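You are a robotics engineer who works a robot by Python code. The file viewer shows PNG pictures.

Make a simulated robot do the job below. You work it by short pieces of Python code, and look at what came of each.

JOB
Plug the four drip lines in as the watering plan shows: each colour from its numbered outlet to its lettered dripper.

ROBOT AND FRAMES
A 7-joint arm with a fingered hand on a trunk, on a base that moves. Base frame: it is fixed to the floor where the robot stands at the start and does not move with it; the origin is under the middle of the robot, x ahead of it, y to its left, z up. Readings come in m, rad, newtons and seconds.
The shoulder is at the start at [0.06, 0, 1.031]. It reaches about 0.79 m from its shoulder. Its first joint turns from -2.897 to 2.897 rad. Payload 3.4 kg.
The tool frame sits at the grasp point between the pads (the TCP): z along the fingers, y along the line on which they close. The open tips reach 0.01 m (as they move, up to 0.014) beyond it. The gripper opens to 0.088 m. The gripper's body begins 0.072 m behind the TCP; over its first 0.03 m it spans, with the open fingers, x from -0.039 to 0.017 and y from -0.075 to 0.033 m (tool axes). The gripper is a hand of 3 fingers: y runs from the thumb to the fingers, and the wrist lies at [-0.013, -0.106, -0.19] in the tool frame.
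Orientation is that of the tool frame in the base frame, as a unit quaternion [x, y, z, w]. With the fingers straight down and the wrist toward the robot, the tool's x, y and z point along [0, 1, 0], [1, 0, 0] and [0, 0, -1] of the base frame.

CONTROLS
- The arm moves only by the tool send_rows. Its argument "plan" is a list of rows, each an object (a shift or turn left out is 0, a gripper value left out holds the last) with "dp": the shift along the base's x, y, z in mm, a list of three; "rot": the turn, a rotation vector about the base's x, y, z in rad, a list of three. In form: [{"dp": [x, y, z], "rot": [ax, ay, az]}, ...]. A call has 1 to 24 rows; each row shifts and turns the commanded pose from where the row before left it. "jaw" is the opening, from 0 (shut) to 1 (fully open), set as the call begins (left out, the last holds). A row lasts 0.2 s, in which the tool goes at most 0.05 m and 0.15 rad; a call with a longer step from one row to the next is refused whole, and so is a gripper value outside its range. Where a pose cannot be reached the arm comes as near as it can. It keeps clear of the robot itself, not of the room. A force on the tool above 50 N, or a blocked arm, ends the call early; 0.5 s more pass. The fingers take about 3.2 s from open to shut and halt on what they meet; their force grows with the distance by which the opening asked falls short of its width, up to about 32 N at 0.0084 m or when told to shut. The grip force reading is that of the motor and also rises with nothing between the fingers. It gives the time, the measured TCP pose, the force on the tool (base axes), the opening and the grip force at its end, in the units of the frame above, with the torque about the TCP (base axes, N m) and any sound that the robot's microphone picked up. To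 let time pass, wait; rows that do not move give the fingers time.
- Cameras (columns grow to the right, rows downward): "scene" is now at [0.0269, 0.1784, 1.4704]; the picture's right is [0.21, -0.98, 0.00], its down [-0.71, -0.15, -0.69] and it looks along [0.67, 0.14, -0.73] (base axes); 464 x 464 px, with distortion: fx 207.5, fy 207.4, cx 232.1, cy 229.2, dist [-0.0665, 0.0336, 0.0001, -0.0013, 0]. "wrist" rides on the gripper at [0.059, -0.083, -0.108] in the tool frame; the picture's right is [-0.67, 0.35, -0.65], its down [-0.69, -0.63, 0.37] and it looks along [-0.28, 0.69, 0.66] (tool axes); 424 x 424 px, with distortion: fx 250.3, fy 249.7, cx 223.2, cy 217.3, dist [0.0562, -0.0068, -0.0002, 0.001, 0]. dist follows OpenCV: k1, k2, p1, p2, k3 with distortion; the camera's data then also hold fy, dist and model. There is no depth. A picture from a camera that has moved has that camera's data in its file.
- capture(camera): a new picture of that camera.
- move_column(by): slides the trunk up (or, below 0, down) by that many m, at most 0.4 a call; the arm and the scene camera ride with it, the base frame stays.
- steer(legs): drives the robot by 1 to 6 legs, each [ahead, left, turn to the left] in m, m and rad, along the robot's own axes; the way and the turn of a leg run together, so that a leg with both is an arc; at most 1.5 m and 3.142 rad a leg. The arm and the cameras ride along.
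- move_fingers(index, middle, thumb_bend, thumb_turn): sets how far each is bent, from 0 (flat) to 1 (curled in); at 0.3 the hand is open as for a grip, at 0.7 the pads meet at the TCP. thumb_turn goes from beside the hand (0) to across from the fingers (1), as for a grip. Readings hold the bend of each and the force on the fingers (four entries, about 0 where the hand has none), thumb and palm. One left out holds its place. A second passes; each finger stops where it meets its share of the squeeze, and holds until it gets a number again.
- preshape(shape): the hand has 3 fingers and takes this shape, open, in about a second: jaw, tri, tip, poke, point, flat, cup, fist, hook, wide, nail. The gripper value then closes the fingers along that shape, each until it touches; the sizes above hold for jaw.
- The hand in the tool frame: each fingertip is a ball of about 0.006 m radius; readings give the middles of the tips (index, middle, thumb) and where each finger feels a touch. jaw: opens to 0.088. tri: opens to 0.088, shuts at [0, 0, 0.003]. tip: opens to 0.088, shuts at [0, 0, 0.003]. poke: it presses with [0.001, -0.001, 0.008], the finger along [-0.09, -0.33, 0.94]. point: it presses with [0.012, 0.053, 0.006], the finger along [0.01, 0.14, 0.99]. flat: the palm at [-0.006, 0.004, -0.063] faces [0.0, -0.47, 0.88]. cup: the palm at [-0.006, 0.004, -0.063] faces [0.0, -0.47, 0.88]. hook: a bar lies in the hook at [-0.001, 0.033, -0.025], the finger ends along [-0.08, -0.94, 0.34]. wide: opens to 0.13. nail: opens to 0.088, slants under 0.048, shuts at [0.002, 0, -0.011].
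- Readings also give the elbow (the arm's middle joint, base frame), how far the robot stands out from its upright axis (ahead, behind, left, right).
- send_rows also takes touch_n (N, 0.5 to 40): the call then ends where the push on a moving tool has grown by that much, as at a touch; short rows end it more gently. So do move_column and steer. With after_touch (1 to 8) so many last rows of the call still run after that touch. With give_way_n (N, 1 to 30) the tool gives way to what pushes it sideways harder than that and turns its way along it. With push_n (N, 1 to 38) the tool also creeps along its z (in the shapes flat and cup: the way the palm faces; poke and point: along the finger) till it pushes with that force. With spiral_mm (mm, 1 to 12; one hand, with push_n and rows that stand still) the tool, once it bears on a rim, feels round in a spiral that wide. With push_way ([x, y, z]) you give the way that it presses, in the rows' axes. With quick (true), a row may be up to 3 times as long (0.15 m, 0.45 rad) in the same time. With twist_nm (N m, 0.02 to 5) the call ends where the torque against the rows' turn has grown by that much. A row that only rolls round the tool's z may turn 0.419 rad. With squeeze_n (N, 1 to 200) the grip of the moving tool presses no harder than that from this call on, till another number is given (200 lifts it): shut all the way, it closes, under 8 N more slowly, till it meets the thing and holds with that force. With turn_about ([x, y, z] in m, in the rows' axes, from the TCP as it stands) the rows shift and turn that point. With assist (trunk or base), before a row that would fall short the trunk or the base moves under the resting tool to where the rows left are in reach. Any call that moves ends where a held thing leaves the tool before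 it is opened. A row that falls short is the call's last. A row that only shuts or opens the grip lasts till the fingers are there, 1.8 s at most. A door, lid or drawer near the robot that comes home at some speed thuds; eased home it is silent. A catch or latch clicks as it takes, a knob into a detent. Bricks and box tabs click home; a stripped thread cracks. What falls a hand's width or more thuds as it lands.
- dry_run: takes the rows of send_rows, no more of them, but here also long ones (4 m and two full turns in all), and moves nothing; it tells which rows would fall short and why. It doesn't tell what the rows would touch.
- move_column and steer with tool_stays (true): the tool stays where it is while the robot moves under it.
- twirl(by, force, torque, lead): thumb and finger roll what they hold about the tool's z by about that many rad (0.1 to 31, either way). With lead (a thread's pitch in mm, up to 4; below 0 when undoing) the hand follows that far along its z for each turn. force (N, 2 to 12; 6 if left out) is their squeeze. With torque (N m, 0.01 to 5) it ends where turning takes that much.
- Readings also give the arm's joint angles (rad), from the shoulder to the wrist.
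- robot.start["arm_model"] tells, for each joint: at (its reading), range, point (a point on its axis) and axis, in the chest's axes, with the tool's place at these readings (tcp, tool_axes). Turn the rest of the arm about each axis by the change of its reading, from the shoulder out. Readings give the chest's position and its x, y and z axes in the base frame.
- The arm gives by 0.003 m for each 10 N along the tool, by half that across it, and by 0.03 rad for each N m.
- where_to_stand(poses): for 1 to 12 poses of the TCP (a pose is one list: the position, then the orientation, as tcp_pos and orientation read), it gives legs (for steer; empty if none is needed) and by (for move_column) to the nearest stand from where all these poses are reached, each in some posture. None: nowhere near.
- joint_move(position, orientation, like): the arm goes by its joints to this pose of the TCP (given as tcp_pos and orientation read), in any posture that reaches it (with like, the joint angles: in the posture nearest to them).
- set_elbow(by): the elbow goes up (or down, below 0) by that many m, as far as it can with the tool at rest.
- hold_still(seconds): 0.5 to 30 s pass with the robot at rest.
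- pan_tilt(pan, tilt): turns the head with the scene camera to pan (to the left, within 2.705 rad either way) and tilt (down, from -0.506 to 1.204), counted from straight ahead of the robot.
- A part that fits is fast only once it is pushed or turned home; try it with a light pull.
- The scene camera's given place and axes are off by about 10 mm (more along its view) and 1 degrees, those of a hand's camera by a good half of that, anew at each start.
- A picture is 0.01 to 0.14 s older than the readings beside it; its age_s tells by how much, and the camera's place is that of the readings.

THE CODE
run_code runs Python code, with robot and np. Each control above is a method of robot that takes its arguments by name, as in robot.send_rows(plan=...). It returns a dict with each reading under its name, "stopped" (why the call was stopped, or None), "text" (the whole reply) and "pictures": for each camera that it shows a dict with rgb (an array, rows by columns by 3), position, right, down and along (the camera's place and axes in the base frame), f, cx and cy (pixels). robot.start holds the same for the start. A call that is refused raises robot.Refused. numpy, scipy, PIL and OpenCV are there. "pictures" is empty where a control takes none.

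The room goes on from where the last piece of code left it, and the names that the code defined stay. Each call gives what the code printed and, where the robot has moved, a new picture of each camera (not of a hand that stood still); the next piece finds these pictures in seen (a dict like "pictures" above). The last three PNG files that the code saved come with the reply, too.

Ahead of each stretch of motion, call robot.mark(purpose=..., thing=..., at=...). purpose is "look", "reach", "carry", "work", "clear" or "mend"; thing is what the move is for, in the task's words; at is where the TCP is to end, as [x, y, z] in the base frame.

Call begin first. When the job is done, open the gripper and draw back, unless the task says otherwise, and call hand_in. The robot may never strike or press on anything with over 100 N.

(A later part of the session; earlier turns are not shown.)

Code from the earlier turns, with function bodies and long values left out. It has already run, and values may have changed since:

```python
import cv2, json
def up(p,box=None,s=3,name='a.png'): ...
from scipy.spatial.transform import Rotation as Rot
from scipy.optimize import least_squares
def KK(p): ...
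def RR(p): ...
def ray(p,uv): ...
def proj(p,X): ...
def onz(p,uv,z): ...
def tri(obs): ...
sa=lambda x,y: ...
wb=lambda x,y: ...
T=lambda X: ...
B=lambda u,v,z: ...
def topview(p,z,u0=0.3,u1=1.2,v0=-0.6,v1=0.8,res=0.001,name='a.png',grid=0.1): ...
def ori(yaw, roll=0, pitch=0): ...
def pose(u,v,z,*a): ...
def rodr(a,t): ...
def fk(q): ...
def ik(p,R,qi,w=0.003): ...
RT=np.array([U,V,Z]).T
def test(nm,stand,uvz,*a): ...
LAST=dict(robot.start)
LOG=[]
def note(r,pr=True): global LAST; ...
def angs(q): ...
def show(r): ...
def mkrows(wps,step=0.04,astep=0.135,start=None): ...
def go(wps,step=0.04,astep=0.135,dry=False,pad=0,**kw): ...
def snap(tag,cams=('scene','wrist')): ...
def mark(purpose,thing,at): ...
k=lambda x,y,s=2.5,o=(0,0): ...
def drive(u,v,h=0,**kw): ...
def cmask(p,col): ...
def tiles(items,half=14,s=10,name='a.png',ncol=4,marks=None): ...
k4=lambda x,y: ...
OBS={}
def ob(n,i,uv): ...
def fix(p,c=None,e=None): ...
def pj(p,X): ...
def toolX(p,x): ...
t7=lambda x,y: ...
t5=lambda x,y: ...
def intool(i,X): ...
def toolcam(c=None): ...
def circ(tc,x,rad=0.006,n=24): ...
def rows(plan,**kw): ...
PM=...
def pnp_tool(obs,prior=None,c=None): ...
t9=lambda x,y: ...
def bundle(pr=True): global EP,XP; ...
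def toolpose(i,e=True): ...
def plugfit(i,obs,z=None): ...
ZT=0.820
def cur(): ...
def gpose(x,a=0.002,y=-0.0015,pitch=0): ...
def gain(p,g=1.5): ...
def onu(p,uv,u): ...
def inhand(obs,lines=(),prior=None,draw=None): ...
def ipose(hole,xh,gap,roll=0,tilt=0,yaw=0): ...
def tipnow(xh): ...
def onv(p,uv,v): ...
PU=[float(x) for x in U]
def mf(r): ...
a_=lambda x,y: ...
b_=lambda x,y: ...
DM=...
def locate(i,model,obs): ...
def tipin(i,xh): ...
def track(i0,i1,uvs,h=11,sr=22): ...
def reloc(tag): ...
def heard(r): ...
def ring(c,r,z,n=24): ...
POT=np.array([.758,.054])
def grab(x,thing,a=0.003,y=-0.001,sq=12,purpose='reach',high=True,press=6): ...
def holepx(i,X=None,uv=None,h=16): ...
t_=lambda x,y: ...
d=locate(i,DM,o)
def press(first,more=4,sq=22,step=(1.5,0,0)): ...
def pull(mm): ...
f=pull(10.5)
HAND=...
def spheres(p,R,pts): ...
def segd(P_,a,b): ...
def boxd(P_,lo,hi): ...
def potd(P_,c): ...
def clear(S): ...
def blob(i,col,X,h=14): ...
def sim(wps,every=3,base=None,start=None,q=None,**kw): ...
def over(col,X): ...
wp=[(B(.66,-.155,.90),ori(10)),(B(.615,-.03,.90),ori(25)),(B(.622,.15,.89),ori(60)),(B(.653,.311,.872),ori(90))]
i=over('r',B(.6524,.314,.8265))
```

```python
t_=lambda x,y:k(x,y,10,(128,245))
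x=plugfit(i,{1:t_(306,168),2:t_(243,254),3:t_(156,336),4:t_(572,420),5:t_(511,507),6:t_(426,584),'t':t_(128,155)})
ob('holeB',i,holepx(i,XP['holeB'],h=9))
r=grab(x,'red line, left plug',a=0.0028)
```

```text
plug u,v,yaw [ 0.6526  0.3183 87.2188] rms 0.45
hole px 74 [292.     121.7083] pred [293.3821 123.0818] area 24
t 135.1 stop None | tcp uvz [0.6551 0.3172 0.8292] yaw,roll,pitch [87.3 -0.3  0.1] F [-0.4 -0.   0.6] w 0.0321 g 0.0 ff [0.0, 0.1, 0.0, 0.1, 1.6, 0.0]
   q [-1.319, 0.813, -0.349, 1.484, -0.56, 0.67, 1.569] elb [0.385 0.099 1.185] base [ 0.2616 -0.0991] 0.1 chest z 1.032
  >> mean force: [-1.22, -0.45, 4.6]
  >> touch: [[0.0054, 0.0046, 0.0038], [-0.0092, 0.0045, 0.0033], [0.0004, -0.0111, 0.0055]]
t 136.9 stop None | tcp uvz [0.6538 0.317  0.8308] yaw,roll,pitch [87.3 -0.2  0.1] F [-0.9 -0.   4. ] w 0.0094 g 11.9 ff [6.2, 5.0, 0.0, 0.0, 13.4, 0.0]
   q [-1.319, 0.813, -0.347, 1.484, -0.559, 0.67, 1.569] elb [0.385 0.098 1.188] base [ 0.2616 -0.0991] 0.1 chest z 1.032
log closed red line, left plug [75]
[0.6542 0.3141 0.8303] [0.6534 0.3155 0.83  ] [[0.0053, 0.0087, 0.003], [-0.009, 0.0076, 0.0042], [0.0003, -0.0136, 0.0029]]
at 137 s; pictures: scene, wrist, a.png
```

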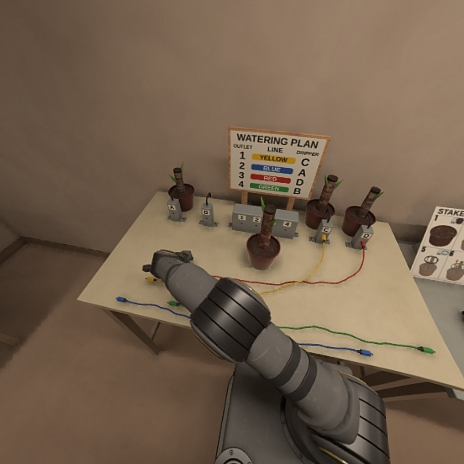

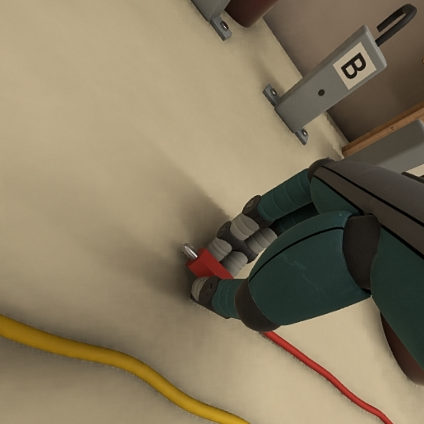

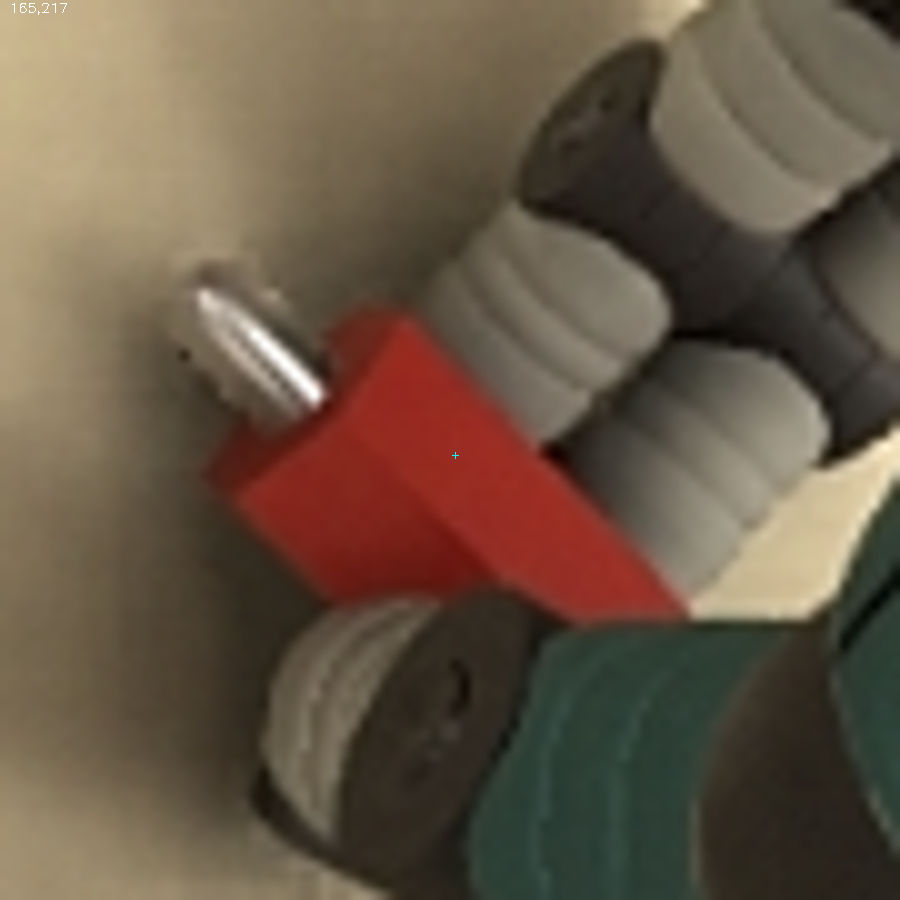

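```python
def view(p,R,X):
    return pj(toolcam(),R.inv().apply(np.array([B(*x) for x in X])-p)).round(0).tolist()
H3=np.array([.888,.032,.867]);H4=np.array([.888,-.028,.867])
for ps in [(.76,-.07,.885,30,40,0),(.79,-.05,.875,25,45,0),(.80,-.045,.872,15,48,5),(.815,-.03,.872,10,50,15)]:
    p,R=B(*ps[:3]),ori(*ps[3:]); print(ps,T(p+R.apply(toolcam()['position'])).round(3),view(p,R,[H3,H4,(.888,.032,.82),(.888,-.066,.82),(.888,-.066,.925)]))
p,R=cur()
wp=[(p+[0,0,.02],R),(B(.64,.24,.895),ori(65)),(B(.615,.09,.90),ori(25,5)),(B(.625,-.04,.895),ori(10,20)),(B(.70,-.085,.888),ori(15,35)),(B(.79,-.055,.876),ori(22,45,3))]
pe,Re,qe=sim(wp,step=0.025)
_=sim([(B(.835,-.025,.87),ori(10,50,5)),(B(.855,.01,.869),ori(3,50,3)),(B(.862,.032,.869),ori(2,50,3)),(B(.873,.032,.869),ori(2,50,8))],start=(pe,Re),q=qe,step=0.012,every=2)
```

```text
(0.76, -0.07, 0.885, 30, 40, 0) [ 0.813 -0.048  1.012] [[-119.0, 43.0], [55.0, 33.0], [-33.0, 88.0], [142.0, 68.0], [129.0, -105.0]]
(0.79, -0.05, 0.875, 25, 45, 0) [ 0.849 -0.043  1.001] [[-45.0, 133.0], [103.0, 95.0], [20.0, 144.0], [178.0, 100.0], [195.0, -9.0]]
(0.8, -0.045, 0.872, 15, 48, 5) [ 0.853 -0.06   1.   ] [[-25.0, 210.0], [89.0, 142.0], [36.0, 199.0], [165.0, 119.0], [128.0, 37.0]]
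(0.815, -0.03, 0.872, 10, 50, 15) [ 0.849 -0.063  1.003] [[41.0, 254.0], [118.0, 175.0], [86.0, 235.0], [180.0, 138.0], [127.0, 74.0]]
0 [0.654 0.314 0.842] e0.000 [-1.32  0.79 -0.35  1.49 -0.56  0.69  1.56] elb [0.39 0.09 1.19] {}
3 [0.645 0.267 0.889] e0.000 [-1.37  0.63 -0.41  1.58 -0.52  0.9   1.69] elb [0.37 0.07 1.22] {}
6 [0.631 0.196 0.898] e0.000 [-1.41  0.5  -0.48  1.77 -0.47  1.01  1.9 ] elb [0.36 0.04 1.25] {}
9 [0.617 0.124 0.9  ] e0.000 [-1.4   0.38 -0.56  1.94 -0.41  1.08  2.07] elb [0.36 0.01 1.26] {}
12 [0.616 0.051 0.899] e0.000 [-1.33  0.22 -0.65  2.12 -0.38  1.04  2.11] elb [ 0.36 -0.03  1.28] {}
15 [ 0.622 -0.022  0.896] e0.000 [-1.19  0.07 -0.78  2.25 -0.36  0.93  1.99] elb [ 0.36 -0.07  1.29] {'leaf': 32}
18 [ 0.665 -0.075  0.891] e0.000 [-0.85  0.21 -0.82  2.13  0.03  0.84  1.37] elb [ 0.39 -0.06  1.28] {}
21 [ 0.736 -0.081  0.884] e0.000 [-0.48  0.51 -0.64  1.78  0.4   0.98  0.95] elb [ 0.47 -0.05  1.25] {}
24 [ 0.79  -0.055  0.876] e0.000 [-0.34  0.72 -0.53  1.47  0.54  1.11  0.89] elb [ 0.51 -0.06  1.21] {}
{'stem': (45, 15), 'leaf': (32, 15), 'pot': (41, 24), 'man': (70, 24), 'sign': (114, 24), 'plants': (113, 24)}
0 [ 0.795 -0.053  0.875] e0.000 [-0.34  0.73 -0.52  1.45  0.55  1.12  0.91] elb [ 0.51 -0.06  1.21] {}
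2 [ 0.816 -0.042  0.872] e0.000 [-0.32  0.79 -0.51  1.36  0.61  1.14  1.  ] elb [ 0.52 -0.06  1.19] {}
4 [ 0.834 -0.026  0.87 ] e0.000 [-0.31  0.84 -0.5   1.3   0.66  1.14  1.11] elb [ 0.53 -0.05  1.18] {'man': 31}
6 [ 0.847 -0.007  0.869] e0.000 [-0.34  0.89 -0.5   1.21  0.68  1.16  1.23] elb [ 0.54 -0.05  1.17] {'man': 18}
8 [0.856 0.015 0.869] e0.000 [-0.37  0.93 -0.5   1.15  0.68  1.18  1.33] elb [ 0.54 -0.04  1.16] {'pot': 38, 'man': 12}
10 [0.867 0.032 0.869] e0.000 [-0.4   0.94 -0.51  1.13  0.7   1.14  1.41] elb [ 0.54 -0.03  1.16] {'stem': 33, 'leaf': 37, 'man': 5}
11 [0.873 0.032 0.869] e0.000 [-0.41  0.94 -0.51  1.14  0.71  1.1   1.43] elb [ 0.54 -0.03  1.16] {'stem': 32, 'leaf': 35, 'man': 0}
{'stem': (32, 11), 'leaf': (35, 11), 'pot': (36, 9), 'man': (0, 11), 'sign': (43, 11), 'plants': (89, 5)}
at 137 s; pictures: none, as the robot has not moved
```

```python
mark('carry','red line, left plug to outlet 3',B(.87,.032,.869))
wp[3]=(B(.618,-.04,.895),ori(10,20))
r=go(wp,step=0.026,astep=0.13)
s,w=snap('before 3'); i=len(LOG)-1; print(T(cur()[0]))
up(s,(100,150,464,400),3.5,'a.png'); up(gain(w,1.3),(0,0,300,320),4,'b.png')
```

```text
>> touch: [[0.005, 0.0056, 0.0042], [-0.009, 0.0047, 0.0039], [0.0004, -0.0107, 0.004]]
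  >> joints allow a turn about the tool's z of: [0.873, -3.142]
t 142.3 stop None | tcp uvz [ 0.7906 -0.0536  0.8739] yaw,roll,pitch [19.8 44.9  2. ] F [-0.4 -0.2 -0.4] w 0.0086 g 11.8 ff [6.5, 5.1, 0.0, 0.0, 10.1, 0.0]
   q [-0.351, 0.728, -0.538, 1.468, 0.553, 1.115, 0.88] elb [ 0.513 -0.055  1.206] base [ 0.2616 -0.0991] 0.1 chest z 1.0307
log before 3 [76, 77]
[ 0.7891 -0.0539  0.8728]
at 143 s; pictures: scene, wrist, a.png, b.png
```

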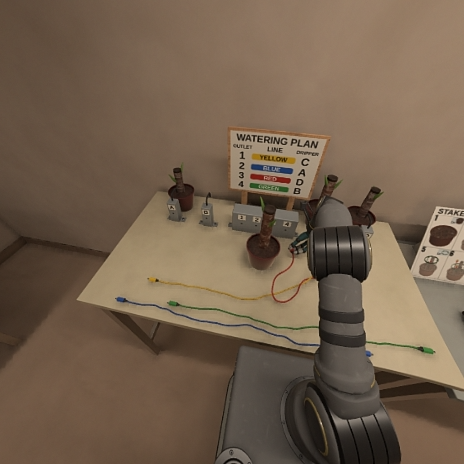

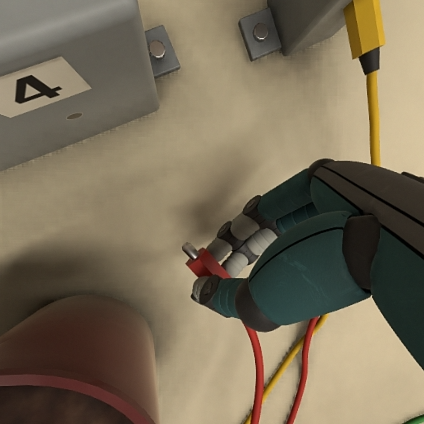

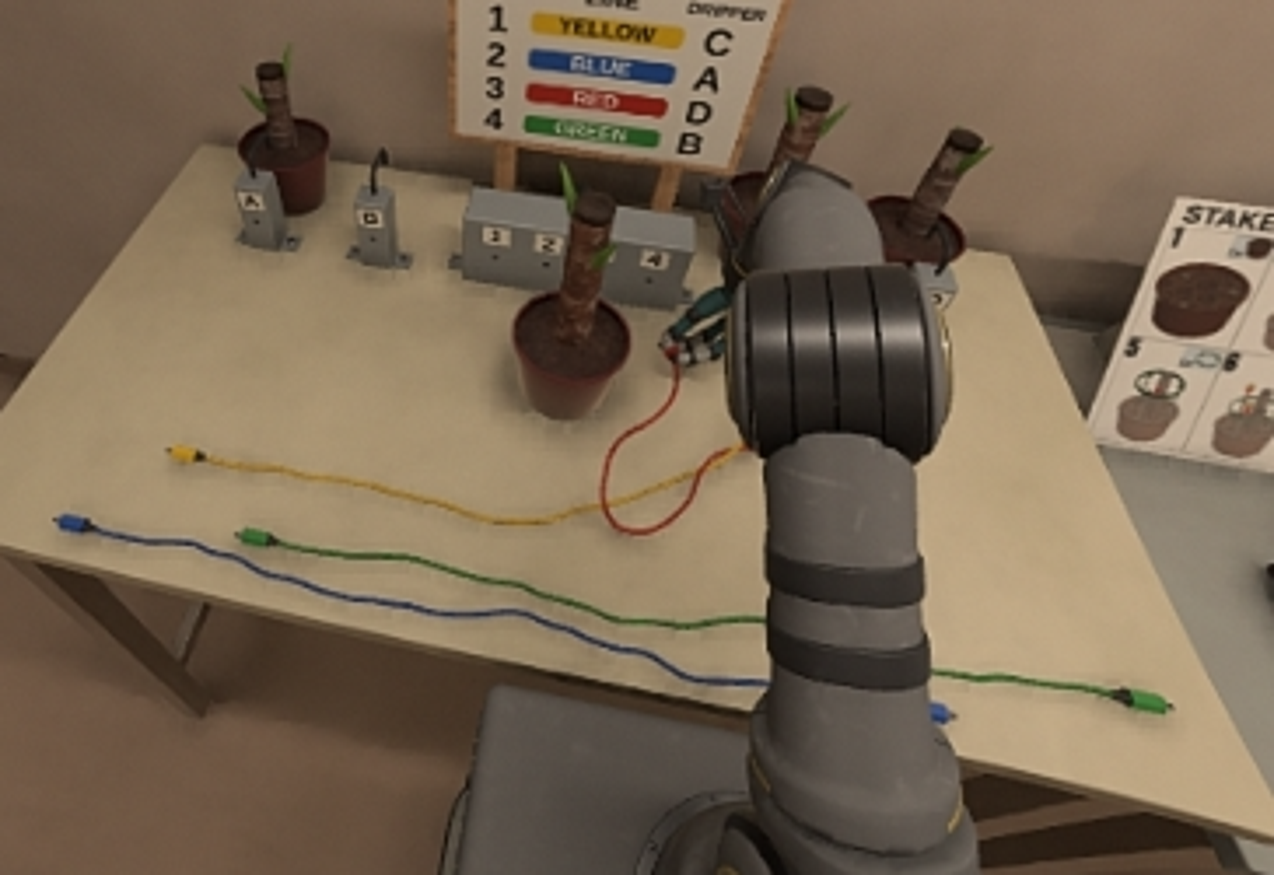

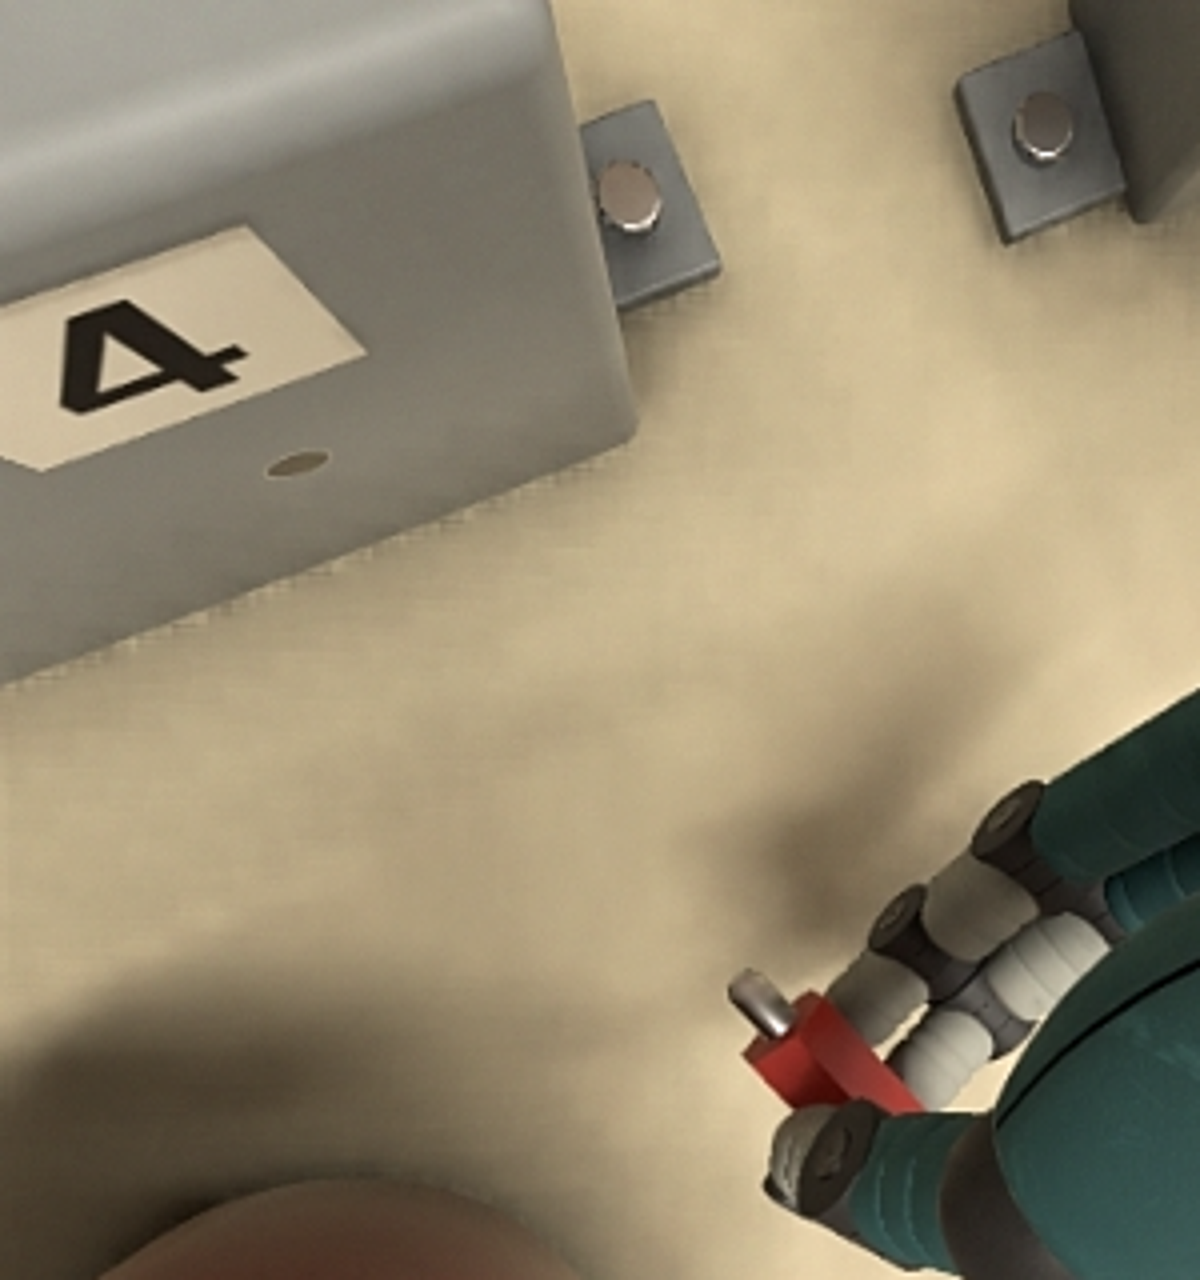

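```python
t_=lambda x,y:k(x,y,4,(0,0)); p=fix(LOG[77])
a,b=[T(onz(p,t_(*c),ZT)) for c in [(0,686),(620,445)]]; print(a,b)
ob('h4',77,t_(298,464)); uf=(a[0]+b[0])/2
print('h4',T(onu(p,OBS['h4'][77],uf)),T(onz(p,OBS['h4'][77],.867)),'lab',[T(onu(p,t_(*c),uf)) for c in [(41,471),(368,353),(247,225)]])
print('C screw',T(onz(p,t_(1043,122),.826)),T(DM['screw']+d),'man screw',T(onz(p,t_(630,194),.826)))
print('pot rim',[T(onz(p,c,.906))[:2] for c in [(0,375),(60,378),(110,397),(138,423)]],'base',[T(onz(p,c,.82))[:2] for c in [(30,317),(85,295),(135,312)]])
ob('l4bl',77,t_(41,471)); ob('l4br',77,t_(368,353)); ob('l4tr',77,t_(247,225)); ob('mscrewR',77,t_(630,194))
wp=[(B(.822,-.02,.871),ori(8,50,12))]; _=sim(wp,step=0.01,astep=0.06)
r=go(wp,step=0.01,astep=0.06)
w,=snap('before 3b',('wrist',)); i=len(LOG)-1; print(T(cur()[0]))
up(gain(w,1.3),(0,0,300,320),4,'b.png'); tiles([(gain(w,1.4),(205,260))],half=32,s=16,ncol=1)
```

```text
[0.8864 0.0383 0.82  ] [ 0.8861 -0.0609  0.82  ]
h4 [ 0.8862 -0.0247  0.8654] [ 0.8857 -0.025   0.867 ] lab [array([ 0.8862, -0.0093,  0.8872]), array([ 0.8862, -0.0401,  0.887 ]), array([ 0.8862, -0.0402,  0.9137])]
C screw [ 0.9037 -0.1438  0.826 ] [ 0.904  -0.1439  0.8265] man screw [ 0.9156 -0.0781  0.826 ]
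pot rim [array([0.805 , 0.0303]), array([0.7932, 0.0159]), array([0.7759, 0.0055]), array([0.7593, 0.002 ])] base [array([0.7965, 0.0724]), array([0.7936, 0.0369]), array([0.7653, 0.0145])]
0 [ 0.791 -0.051  0.873] e0.000 [-0.36  0.72 -0.54  1.48  0.56  1.11  0.9 ] elb [ 0.51 -0.05  1.21] {'pot': 38}
3 [ 0.806 -0.037  0.872] e0.000 [-0.37  0.72 -0.54  1.5   0.64  1.04  1.02] elb [ 0.51 -0.05  1.21] {'pot': 31}
6 [ 0.82  -0.022  0.871] e0.000 [-0.4   0.71 -0.53  1.53  0.71  0.97  1.13] elb [ 0.51 -0.05  1.21] {'pot': 28}
7 [ 0.822 -0.02   0.871] e0.000 [-0.4   0.71 -0.53  1.54  0.72  0.95  1.15] elb [ 0.51 -0.04  1.21] {'pot': 28}
{'stem': (61, 7), 'leaf': (79, 7), 'pot': (28, 6), 'man': (49, 7), 'sign': (99, 7), 'plants': (111, 6)}
  >> touch: [[0.005, 0.0049, 0.0044], [-0.0097, 0.0039, 0.0041], [-0.0005, -0.0102, 0.0041]]
  >> joints allow a turn about the tool's z of: [1.222, -0.698]
t 148.1 stop None | tcp uvz [ 0.8248 -0.0183  0.8731] yaw,roll,pitch [-1.5 50.7  7.9] F [ 0.9  0.3 -0.4] w 0.0083 g 12.2 ff [6.2, 5.9, 0.1, 0.0, 10.8, 0.1]
   q [-0.417, 0.719, -0.56, 1.531, 0.75, 0.962, 1.143] elb [ 0.503 -0.041  1.212] base [ 0.2616 -0.0991] 0.1 chest z 1.031
log before 3b [78]
[ 0.8239 -0.0201  0.8727]
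at 148 s; pictures: scene, wrist, b.png, a.png
```

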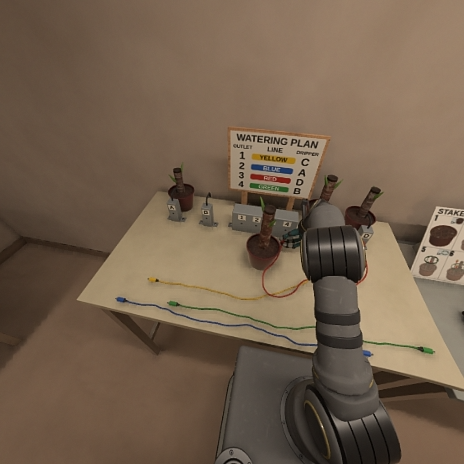

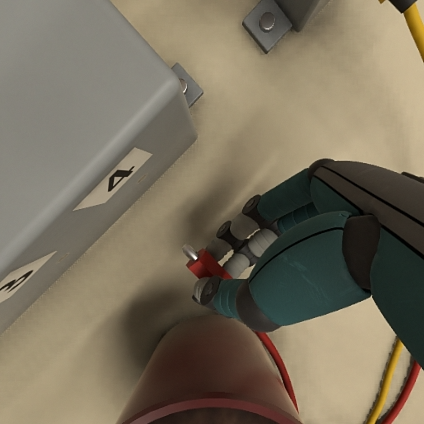

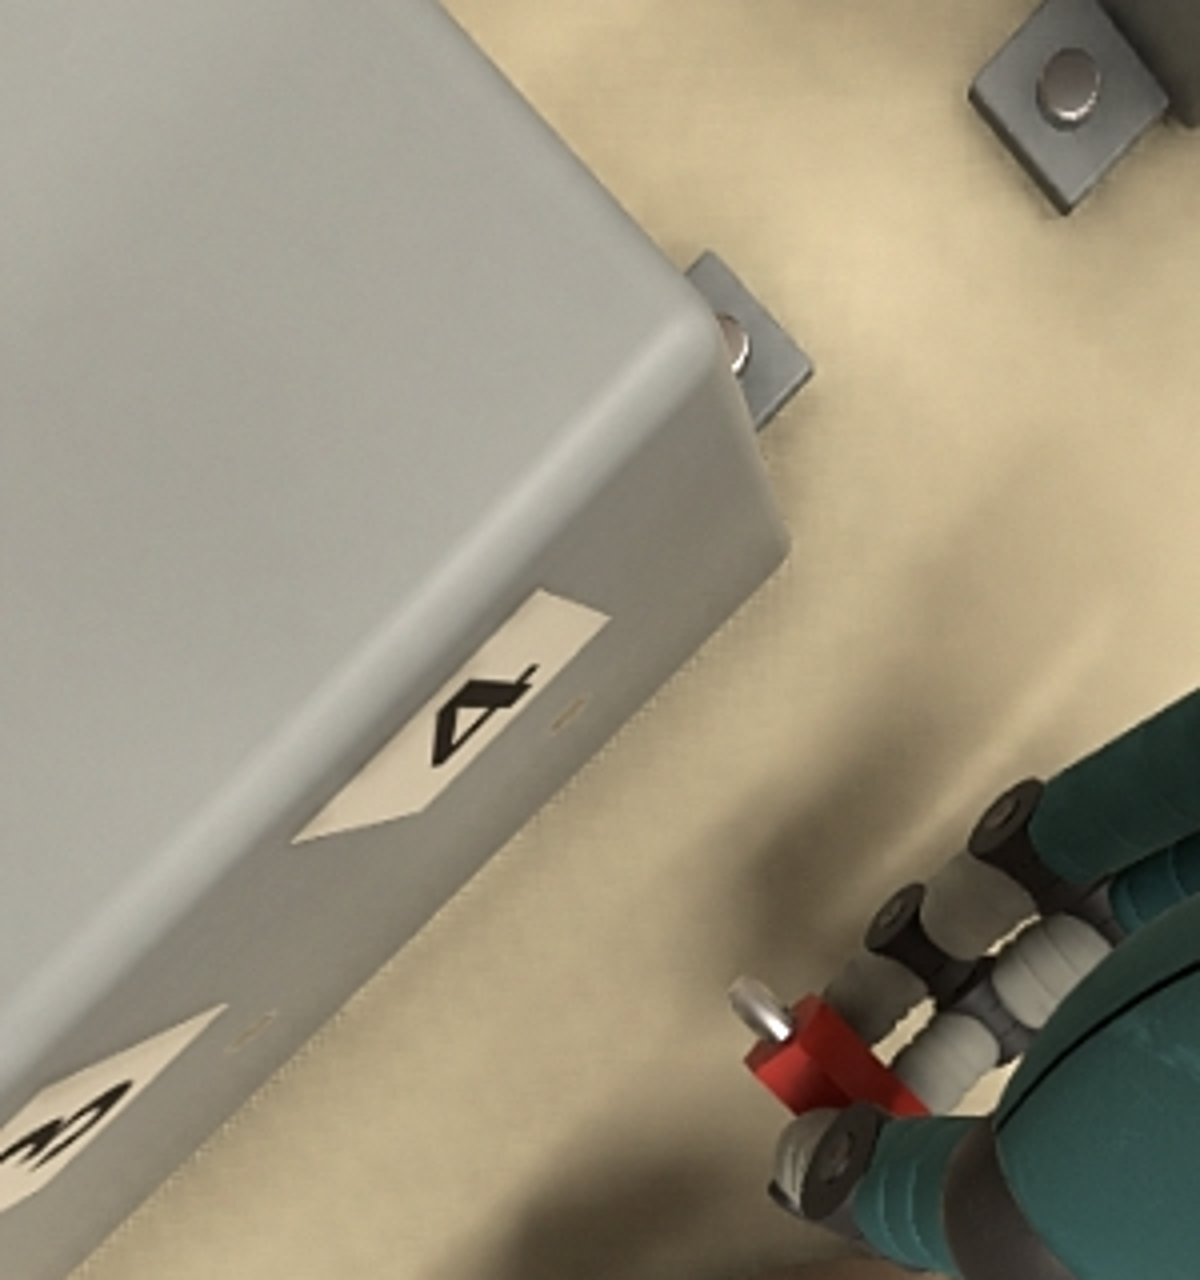

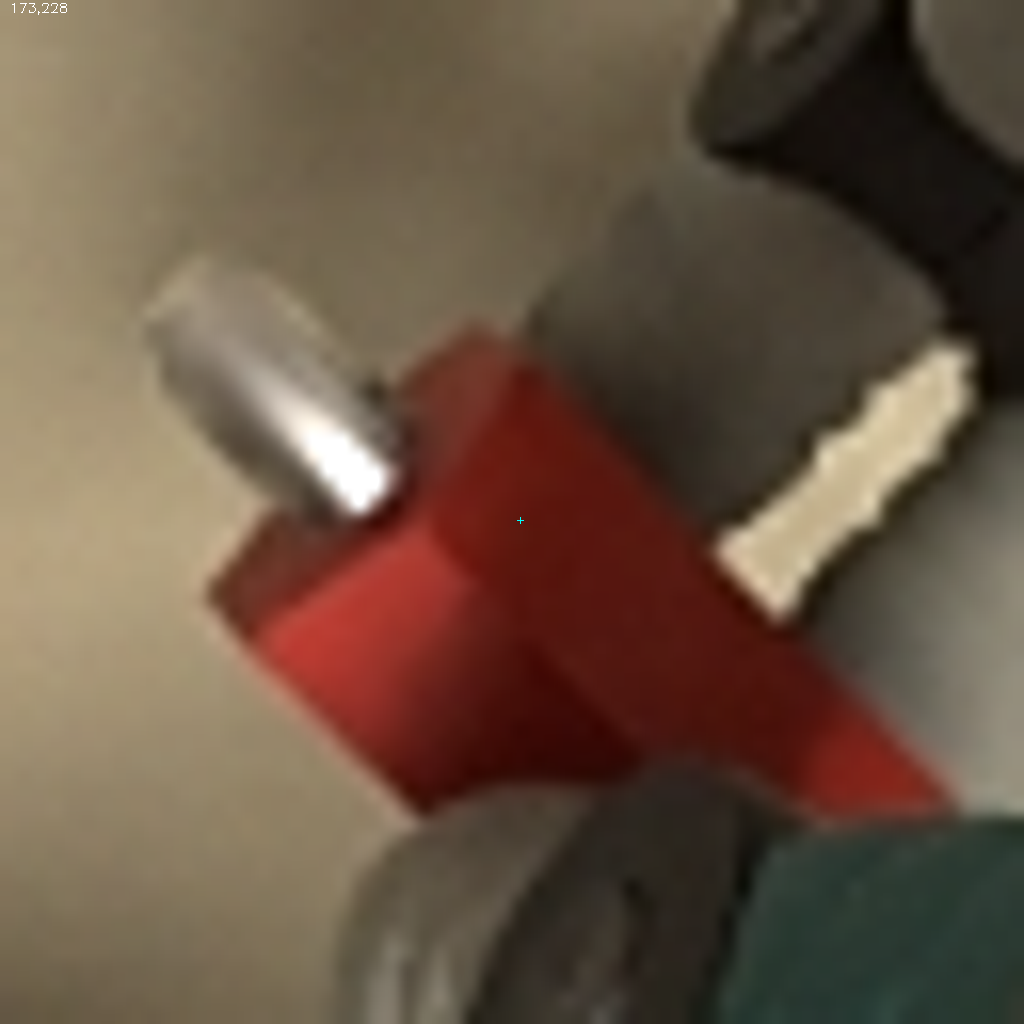

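```python
t_=lambda x,y:k(x,y,4,(0,0)); p=fix(LOG[78])
a,b=[T(onz(p,t_(*c),ZT)) for c in [(68,1278),(780,560)]]; uf=(a[0]+b[0])/2; print(a,b)
ob('h4',78,t_(567,715)); ob('h3',78,t_(251,1032))
h4=T(onz(p,OBS['h4'][78],.8668)); h3=T(onz(p,OBS['h3'][78],.8668)); print(h4,h3,'C screw',T(onz(p,t_(1070,84),.826)))
t_=lambda x,y:k(x,y,16,(173,228))
o={0:t_(478,315),1:t_(522,362),2:t_(421,520),3:t_(248,640),7:t_(204,594),'t':t_(190,298)}
ln=[((1,4),t_(960,805)),((1,4),t_(745,588)),((2,5),t_(648,758)),((3,6),t_(420,818))]
inhand(o,ln); xh=inhand(o,ln,{1:(-.0027,.0003),2:(.0043,.0006),5:(np.radians(3),np.radians(2))})
H3=np.array([.8858,h3[1],.8668])
a,Ra=ipose(H3,xh,0.004,roll=50,tilt=2.5)
wp=[(a+B(-.008,-.02,0),Ra),(a,Ra)]
if abs(h3[1]-.035)<.003:
    r=go(wp,step=0.012,astep=0.07)
    w,=snap('at 3',('wrist',)); i=len(LOG)-1; print(T(cur()[0]),T(a),tipnow(xh),T(np.array(r['wrist_torque'])))
    up(gain(w,1.3),None,2.6,'b.png')
```

```text
[0.8876 0.1225 0.82  ] [ 0.8875 -0.0623  0.82  ]
[ 0.8867 -0.0257  0.8668] [0.887  0.0351 0.8668] C screw [ 0.9042 -0.1448  0.826 ]
centre [ 1.5 -2.3  4.4] rpy [-4.6  0.8  3.1] sd [0.5 0.9 1.3] [1.2 1.3 1.1] tip [21.3 -1.3  4.1] res [-0.7  0.3  0.8 -1.1 -0.9 -0.1 -0.7  0.2 -0.6 -0.5  1.7  1.8 -0.3  1.  -0.2 -0.1]
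centre [ 1.6 -2.6  4. ] rpy [-4.4  0.9  3.2] sd [0.2 0.2 0.3] [1.1 1.2 0.9] tip [21.4 -1.5  3.8] res [-0.7  0.3  0.9 -1.2 -0.8 -0.1 -0.8  0.2 -0.7 -0.4  1.6  1.7 -0.3  1.1 -0.2 -0.3  0.4 -0.4  0.1]
  >> touch: [[0.0053, 0.0046, 0.0036], [-0.0096, 0.005, 0.0027], [-0.0011, -0.0103, 0.0037]]
  >> joints allow a turn about the tool's z of: [0.524, -0.873]
t 150.6 stop None | tcp uvz [0.8595 0.0346 0.8643] yaw,roll,pitch [ 0.9 50.1  3.8] F [ 0.1 -0.4  0.2] w 0.0082 g 12.0 ff [5.6, 5.8, 0.1, 0.0, 10.5, 0.0]
   q [-0.414, 0.935, -0.529, 1.155, 0.717, 1.14, 1.33] elb [ 0.537 -0.025  1.163] base [ 0.2616 -0.0991] 0.1 chest z 1.031
log at 3 [79]
[0.8593 0.0322 0.8651] [0.8604 0.031  0.8668] (array([0.8807, 0.0363, 0.8652]), array([ 0.999 , -0.0322,  0.0307])) [-0.0356 -0.0058  0.03  ]
at 151 s; pictures: scene, wrist, b.png
```

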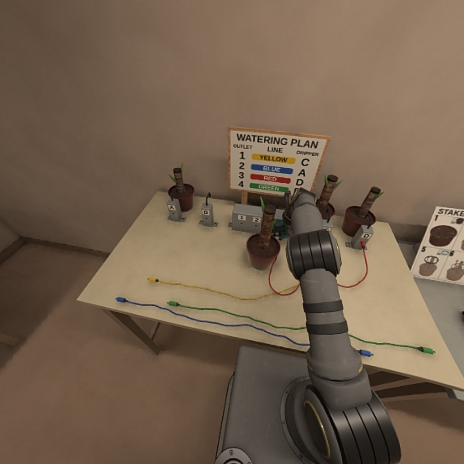

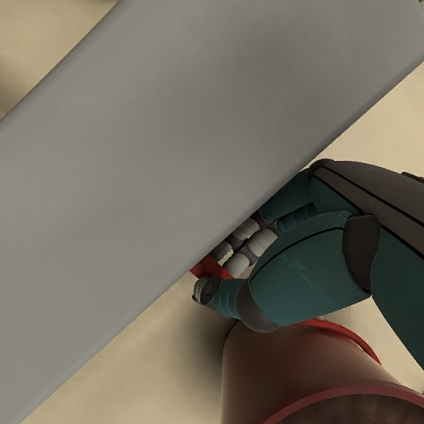

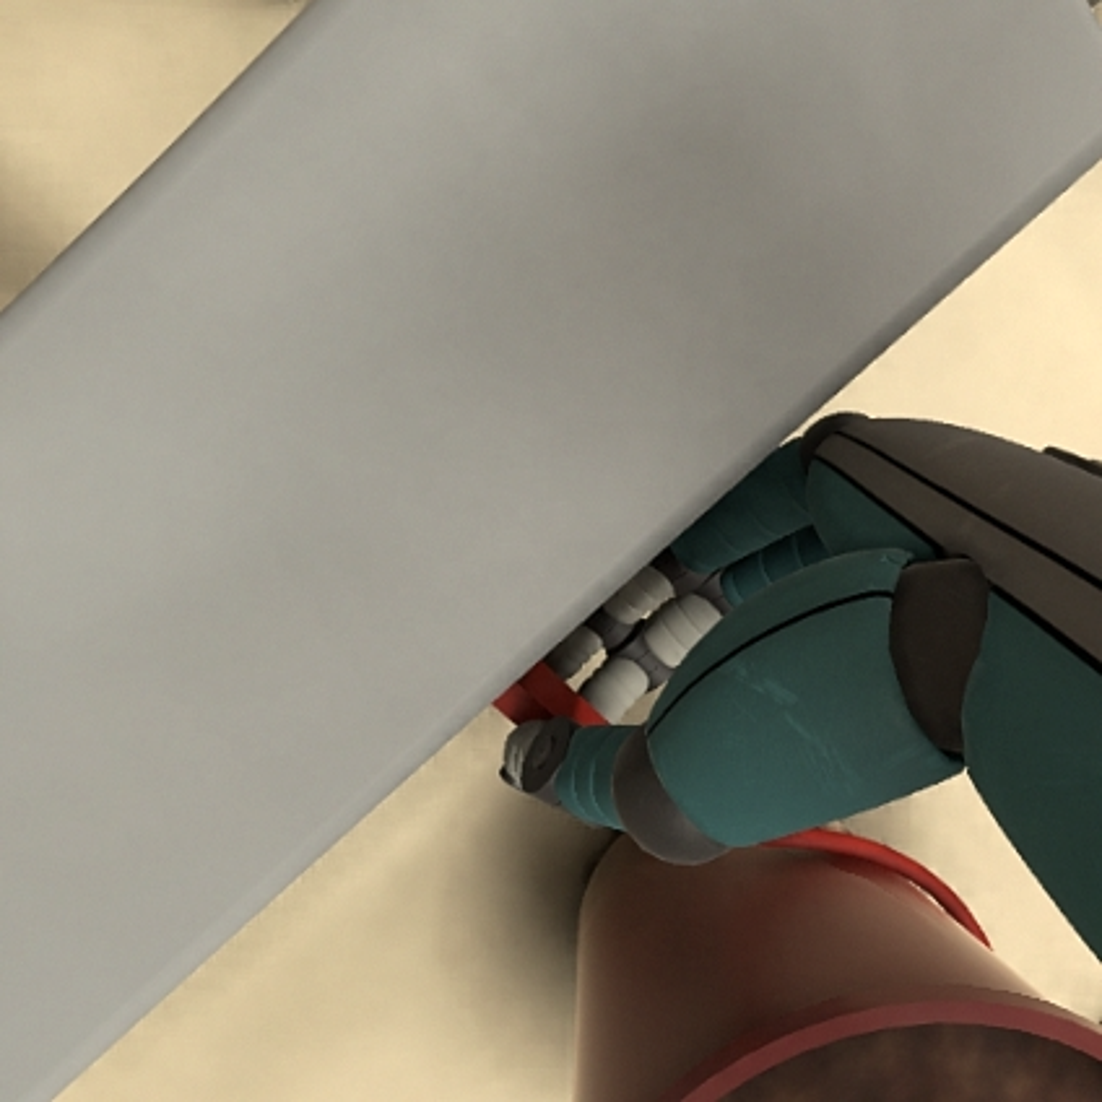

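```python
mark('work','red line, plug into outlet 3',ipose(H3,xh,-0.008,50)[0])
r=rows([(1.5,-.8,1.5)]+[(1.5,0,0)]*8,touch_n=4); print(T(np.array(r['wrist_torque'])),tipnow(xh))
w,=snap('3 touch',('wrist',))
def topedge(i,cols=(60,100,140,380,400)):
    p=fix(LOG[i]); a=np.asarray(p['rgb']).astype(float); y=a[...,0]-a[...,2]; out=[]
    for v in np.arange(-.06,.19,.01):
        us=np.arange(.879,.892,.0001); uv=pj(p,np.array([B(u,v,.9235) for u in us]))
        if uv.min()<3 or uv.max()>420 or 175<uv[60,0]<345: continue
        s_=cv2.remap(y.astype(np.float32),uv[:,0].astype(np.float32)[None],uv[:,1].astype(np.float32)[None],cv2.INTER_LINEAR)[0]
        if s_[:20].mean()-s_[-20:].mean()>15: out.append(us[0]+.0001*(s_>(s_[:20].mean()+s_[-20:].mean())/2).sum())
    return np.round(out,4)
for j in (79,len(LOG)-1): print(topedge(j),T(tipin(j,xh)))
```

```text
>> touch: [[0.0046, 0.0053, 0.0044], [-0.0097, 0.0047, 0.0031], [-0.0011, -0.0098, 0.0042]]
  >> stopped in row 6: the force on the tool changed by as much as was asked; the commanded pose now lies on the row's line, as far along as the tool got
t 152.8 stop stopped in row 6: the force on the tool changed by as much as was asked; the commanded pose now lies on the row's line, as far along as the tool got | tcp uvz [0.8645 0.032  0.8673] yaw,roll,pitch [ 0.9 50.1  3.8] F [-2.7 -1.1 -0.5] w 0.0082 g 11.8 ff [6.3, 5.9, 0.1, 0.0, 10.1, 0.0]
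   q [-0.398, 0.955, -0.527, 1.112, 0.716, 1.161, 1.34] elb [ 0.542 -0.031  1.157] base [ 0.2616 -0.0991] 0.1 chest z 1.031
[-0.0314  0.0033 -0.01  ] (array([0.8862, 0.0346, 0.8672]), array([ 0.999 , -0.0316,  0.0311]))
log 3 touch [80]
[0.8872 0.8872 0.8876 0.8876 0.8877 0.8878 0.8878] [0.8807 0.0363 0.8652]
[0.8877 0.8877 0.888  0.8881 0.8881 0.8882 0.8882] [0.8862 0.0346 0.8672]
at 153 s; pictures: scene, wrist
```

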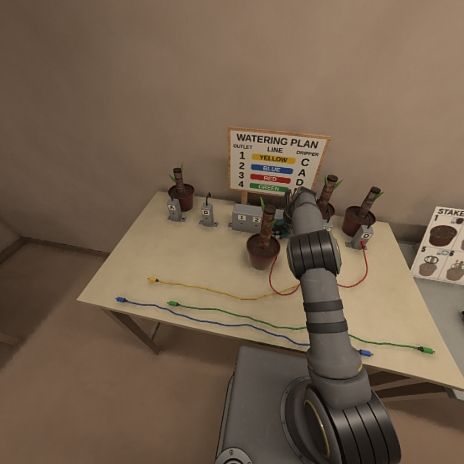

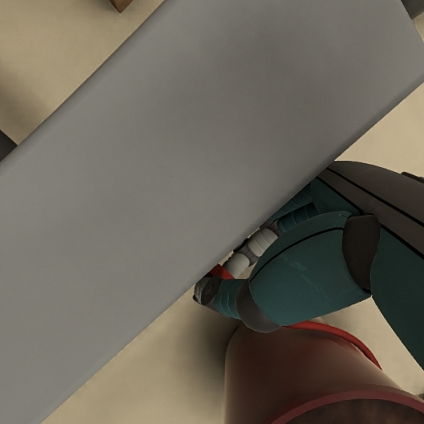

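```python
def edgepts(i,a,b,n=5,w=7):
    A=np.asarray(LOG[i]['rgb']).astype(np.float32); y=cv2.GaussianBlur(A[...,0]*1.0-0.5*A[...,2],(0,0),0.6); a,b=np.array(a,float),np.array(b,float); t=(b-a)/np.linalg.norm(b-a); nn=np.array([-t[1],t[0]]); out=[]
    for f in np.linspace(0,1,n):
        s_=np.arange(-w,w,.1); c=a+(b-a)*f; uv=c+s_[:,None]*nn; v=cv2.remap(y,uv[:,0].astype(np.float32)[None],uv[:,1].astype(np.float32)[None],cv2.INTER_CUBIC,borderMode=cv2.BORDER_REPLICATE)[0]
        g=np.abs(v[10:]-v[:-10]); out.append(c+s_[5+g.argmax()]*nn)
    return out
ED={77:{'rv':edgepts(77,(142,25),(156,95)),'fb':edgepts(77,(10,167),(145,115))},
    78:{'rt':edgepts(78,(114,5),(166,63)),'rv':edgepts(78,(190,113),(196,130),3),'fb':edgepts(78,(25,311),(188,147))},
    79:{'ft':edgepts(79,(30,415),(175,285))+edgepts(79,(335,140),(415,69),3),'bt':edgepts(79,(8,112),(105,17))},
    80:{'ft':edgepts(80,(48,417),(185,297))+edgepts(80,(345,148),(412,88),3),'bt':edgepts(80,(30,135),(150,13)),'rt':edgepts(80,(412,21),(420,40),3,4)}}
PTS={77:{'h4':OBS['h4'][77],'bl':OBS['l4bl'][77],'br':OBS['l4br'][77],'tr':OBS['l4tr'][77],'sc':OBS['mscrewR'][77],'cs':k(1043,122,4)},78:{'h4':OBS['h4'][78],'h3':OBS['h3'][78],'bl':k(420,811,4),'br':k(611,617,4),'tr':k(539,589,4),'tl':k(290,844,4),'cs':k(1070,84,4)}}
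def manres(x,ids,ED,PTS,free=False):
    u0,D,zt,v1,r,v4,sp,zl0,zl1,wl,vs,uc,vc=x[:13]; res=[(D-.06)/.002,(r-.004)/.0015,(zt-.924)/.003,(sp-.06)/.0005]
    for a,i in enumerate(ids):
        p=fix(LOG[i]); p['position']=p['position']+B(*x[13+3*a:16+3*a]); res+=list(x[13+3*a:16+3*a]/.0009)
        for n,pp in ED[i].items():
            ax,c,rr={'rv':(2,(u0+r,v1+r,0),r),'fb':(1,(u0+.001,0,ZT+.001),.001),'rt':(0,(0,v1+r,zt-r),r),'ft':(1,(u0+r,0,zt-r),r),'bt':(1,(u0+D-r,0,zt-r),r)}[n]
            for uv in pp:
                o,d=ray(p,uv); o,d=T(o),T(d); nn=np.cross(d,np.eye(3)[ax]); nn/=np.linalg.norm(nn)
                if nn@(np.array([.916,.06,.87])-o)<0: nn=-nn
                res.append((nn@(np.array(c)-o)-rr)/.0005)
        Q={'h4':(u0,v4,.8668),'h3':(u0,v4+sp,.8668),'bl':(u0-.0003,v4+wl,zl0),'br':(u0-.0003,v4-wl,zl0),'tr':(u0-.0003,v4-wl,zl1),'tl':(u0-.0003,v4+wl,zl1),'sc':(u0+D/2,vs,.826),'cs':(uc,vc,.826)}
        for n,uv in PTS.get(i,{}).items(): res+=list((pj(p,B(*Q[n]))[0]-uv)/.6)
    return np.array(res)
ids=[77,78,79,80]; x0=np.r_[.886,.06,.924,-.066,.004,-.025,.06,.888,.915,.015,-.078,.904,-.144,np.zeros(12)]
so=least_squares(manres,x0,args=(ids,ED,PTS),x_scale=.001,loss='soft_l1'); sd=np.sqrt(np.diag(np.linalg.inv(so.jac.T@so.jac))); MAN=so.x[:13]
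print(MAN,(sd[:13]*1e3).round(1)); print((so.x[13:].reshape(-1,3)*1e3).round(1),(sd[13:].reshape(-1,3)*1e3).round(1),np.abs(so.fun).max())
for a,i in enumerate(ids): print(i,T(tipin(i,xh))+so.x[13+3*a:16+3*a])
tc=toolcam(); mk=list(pj(tc,Rot.from_euler('xyz',xh[3:]).apply([PM[n] for n in PM])+xh[:3]))
tiles([(gain(LOG[j],1.4),(212,268)) for j in (78,79,80)],half=28,s=8,ncol=3,marks=[mk]*3)
```

```text
[ 0.8867  0.0594  0.9249 -0.0658  0.0042 -0.0254  0.0607  0.8885  0.9146  0.0152 -0.0784  0.9042 -0.1442] [0.5 0.6 0.9 0.7 1.  0.7 0.5 0.5 0.4 0.1 0.8 0.6 0.8]
[[ 0.8 -0.3 -0.2]
 [-0.2  0.5 -0.1]
 [-0.1 -0.  -0. ]
 [-0.4 -0.1  0. ]] [[0.6 0.6 0.7]
 [0.5 0.6 0.7]
 [0.5 0.9 0.7]
 [0.5 0.7 0.7]] 1.690287360886943
77 [ 0.8088 -0.0435  0.8717]
78 [ 0.8451 -0.0163  0.8743]
79 [0.8807 0.0363 0.8652]
80 [0.8858 0.0345 0.8672]
at 153 s; pictures: a.png
```

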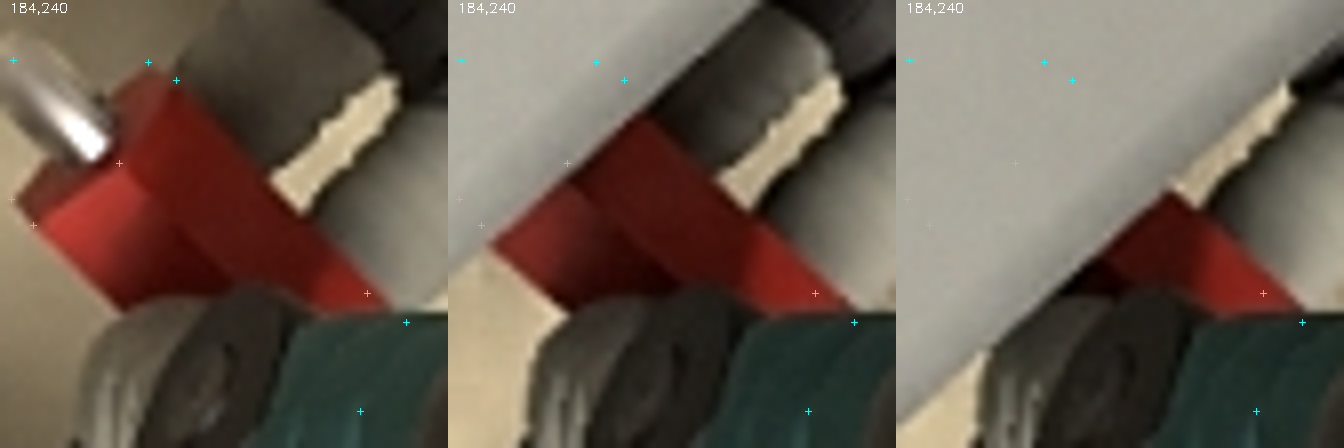

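```python
r=rows([(0,0,0)]*3,push_n=4,push_way=PU,spiral_mm=5)
w,=snap('3 spiral',('wrist',)); j=len(LOG)-1
print(T(np.array(r['wrist_torque'])),topedge(j),T(tipin(j,xh)),r['fingertips'])
tiles([(gain(LOG[j],1.4),(212,268)) for j in (80,j)],half=35,s=8,ncol=2,marks=[mk]*2)
```

```text
>> mean force: [-3.24, -2.14, -0.17]
  >> touch: [[0.0055, 0.005, 0.0045], [-0.0085, 0.005, 0.0018], [0.0002, -0.0091, 0.004]]
  >> the tool went since the first touch: [0.0002, -0.0001, -0.0009]
t 169.2 stop None | tcp uvz [0.8643 0.0325 0.8676] yaw,roll,pitch [ 1.  50.   3.5] F [-4.3 -1.5 -0.6] w 0.0074 g 12.4 ff [6.0, 5.1, 0.1, 0.1, 10.1, 0.0]
   q [-0.394, 0.962, -0.522, 1.103, 0.712, 1.164, 1.34] elb [ 0.54  -0.031  1.158] base [ 0.2616 -0.0991] 0.1 chest z 1.031
log 3 spiral [81]
[0.   0.   0.05] [0.8874 0.8875 0.888  0.888  0.888  0.8881] [0.8861 0.034  0.8668] [[0.0053, 0.0087, 0.003], [-0.0093, 0.0083, 0.0027], [0.0003, -0.0128, 0.0026]]
at 169 s; pictures: scene, wrist, a.png
```

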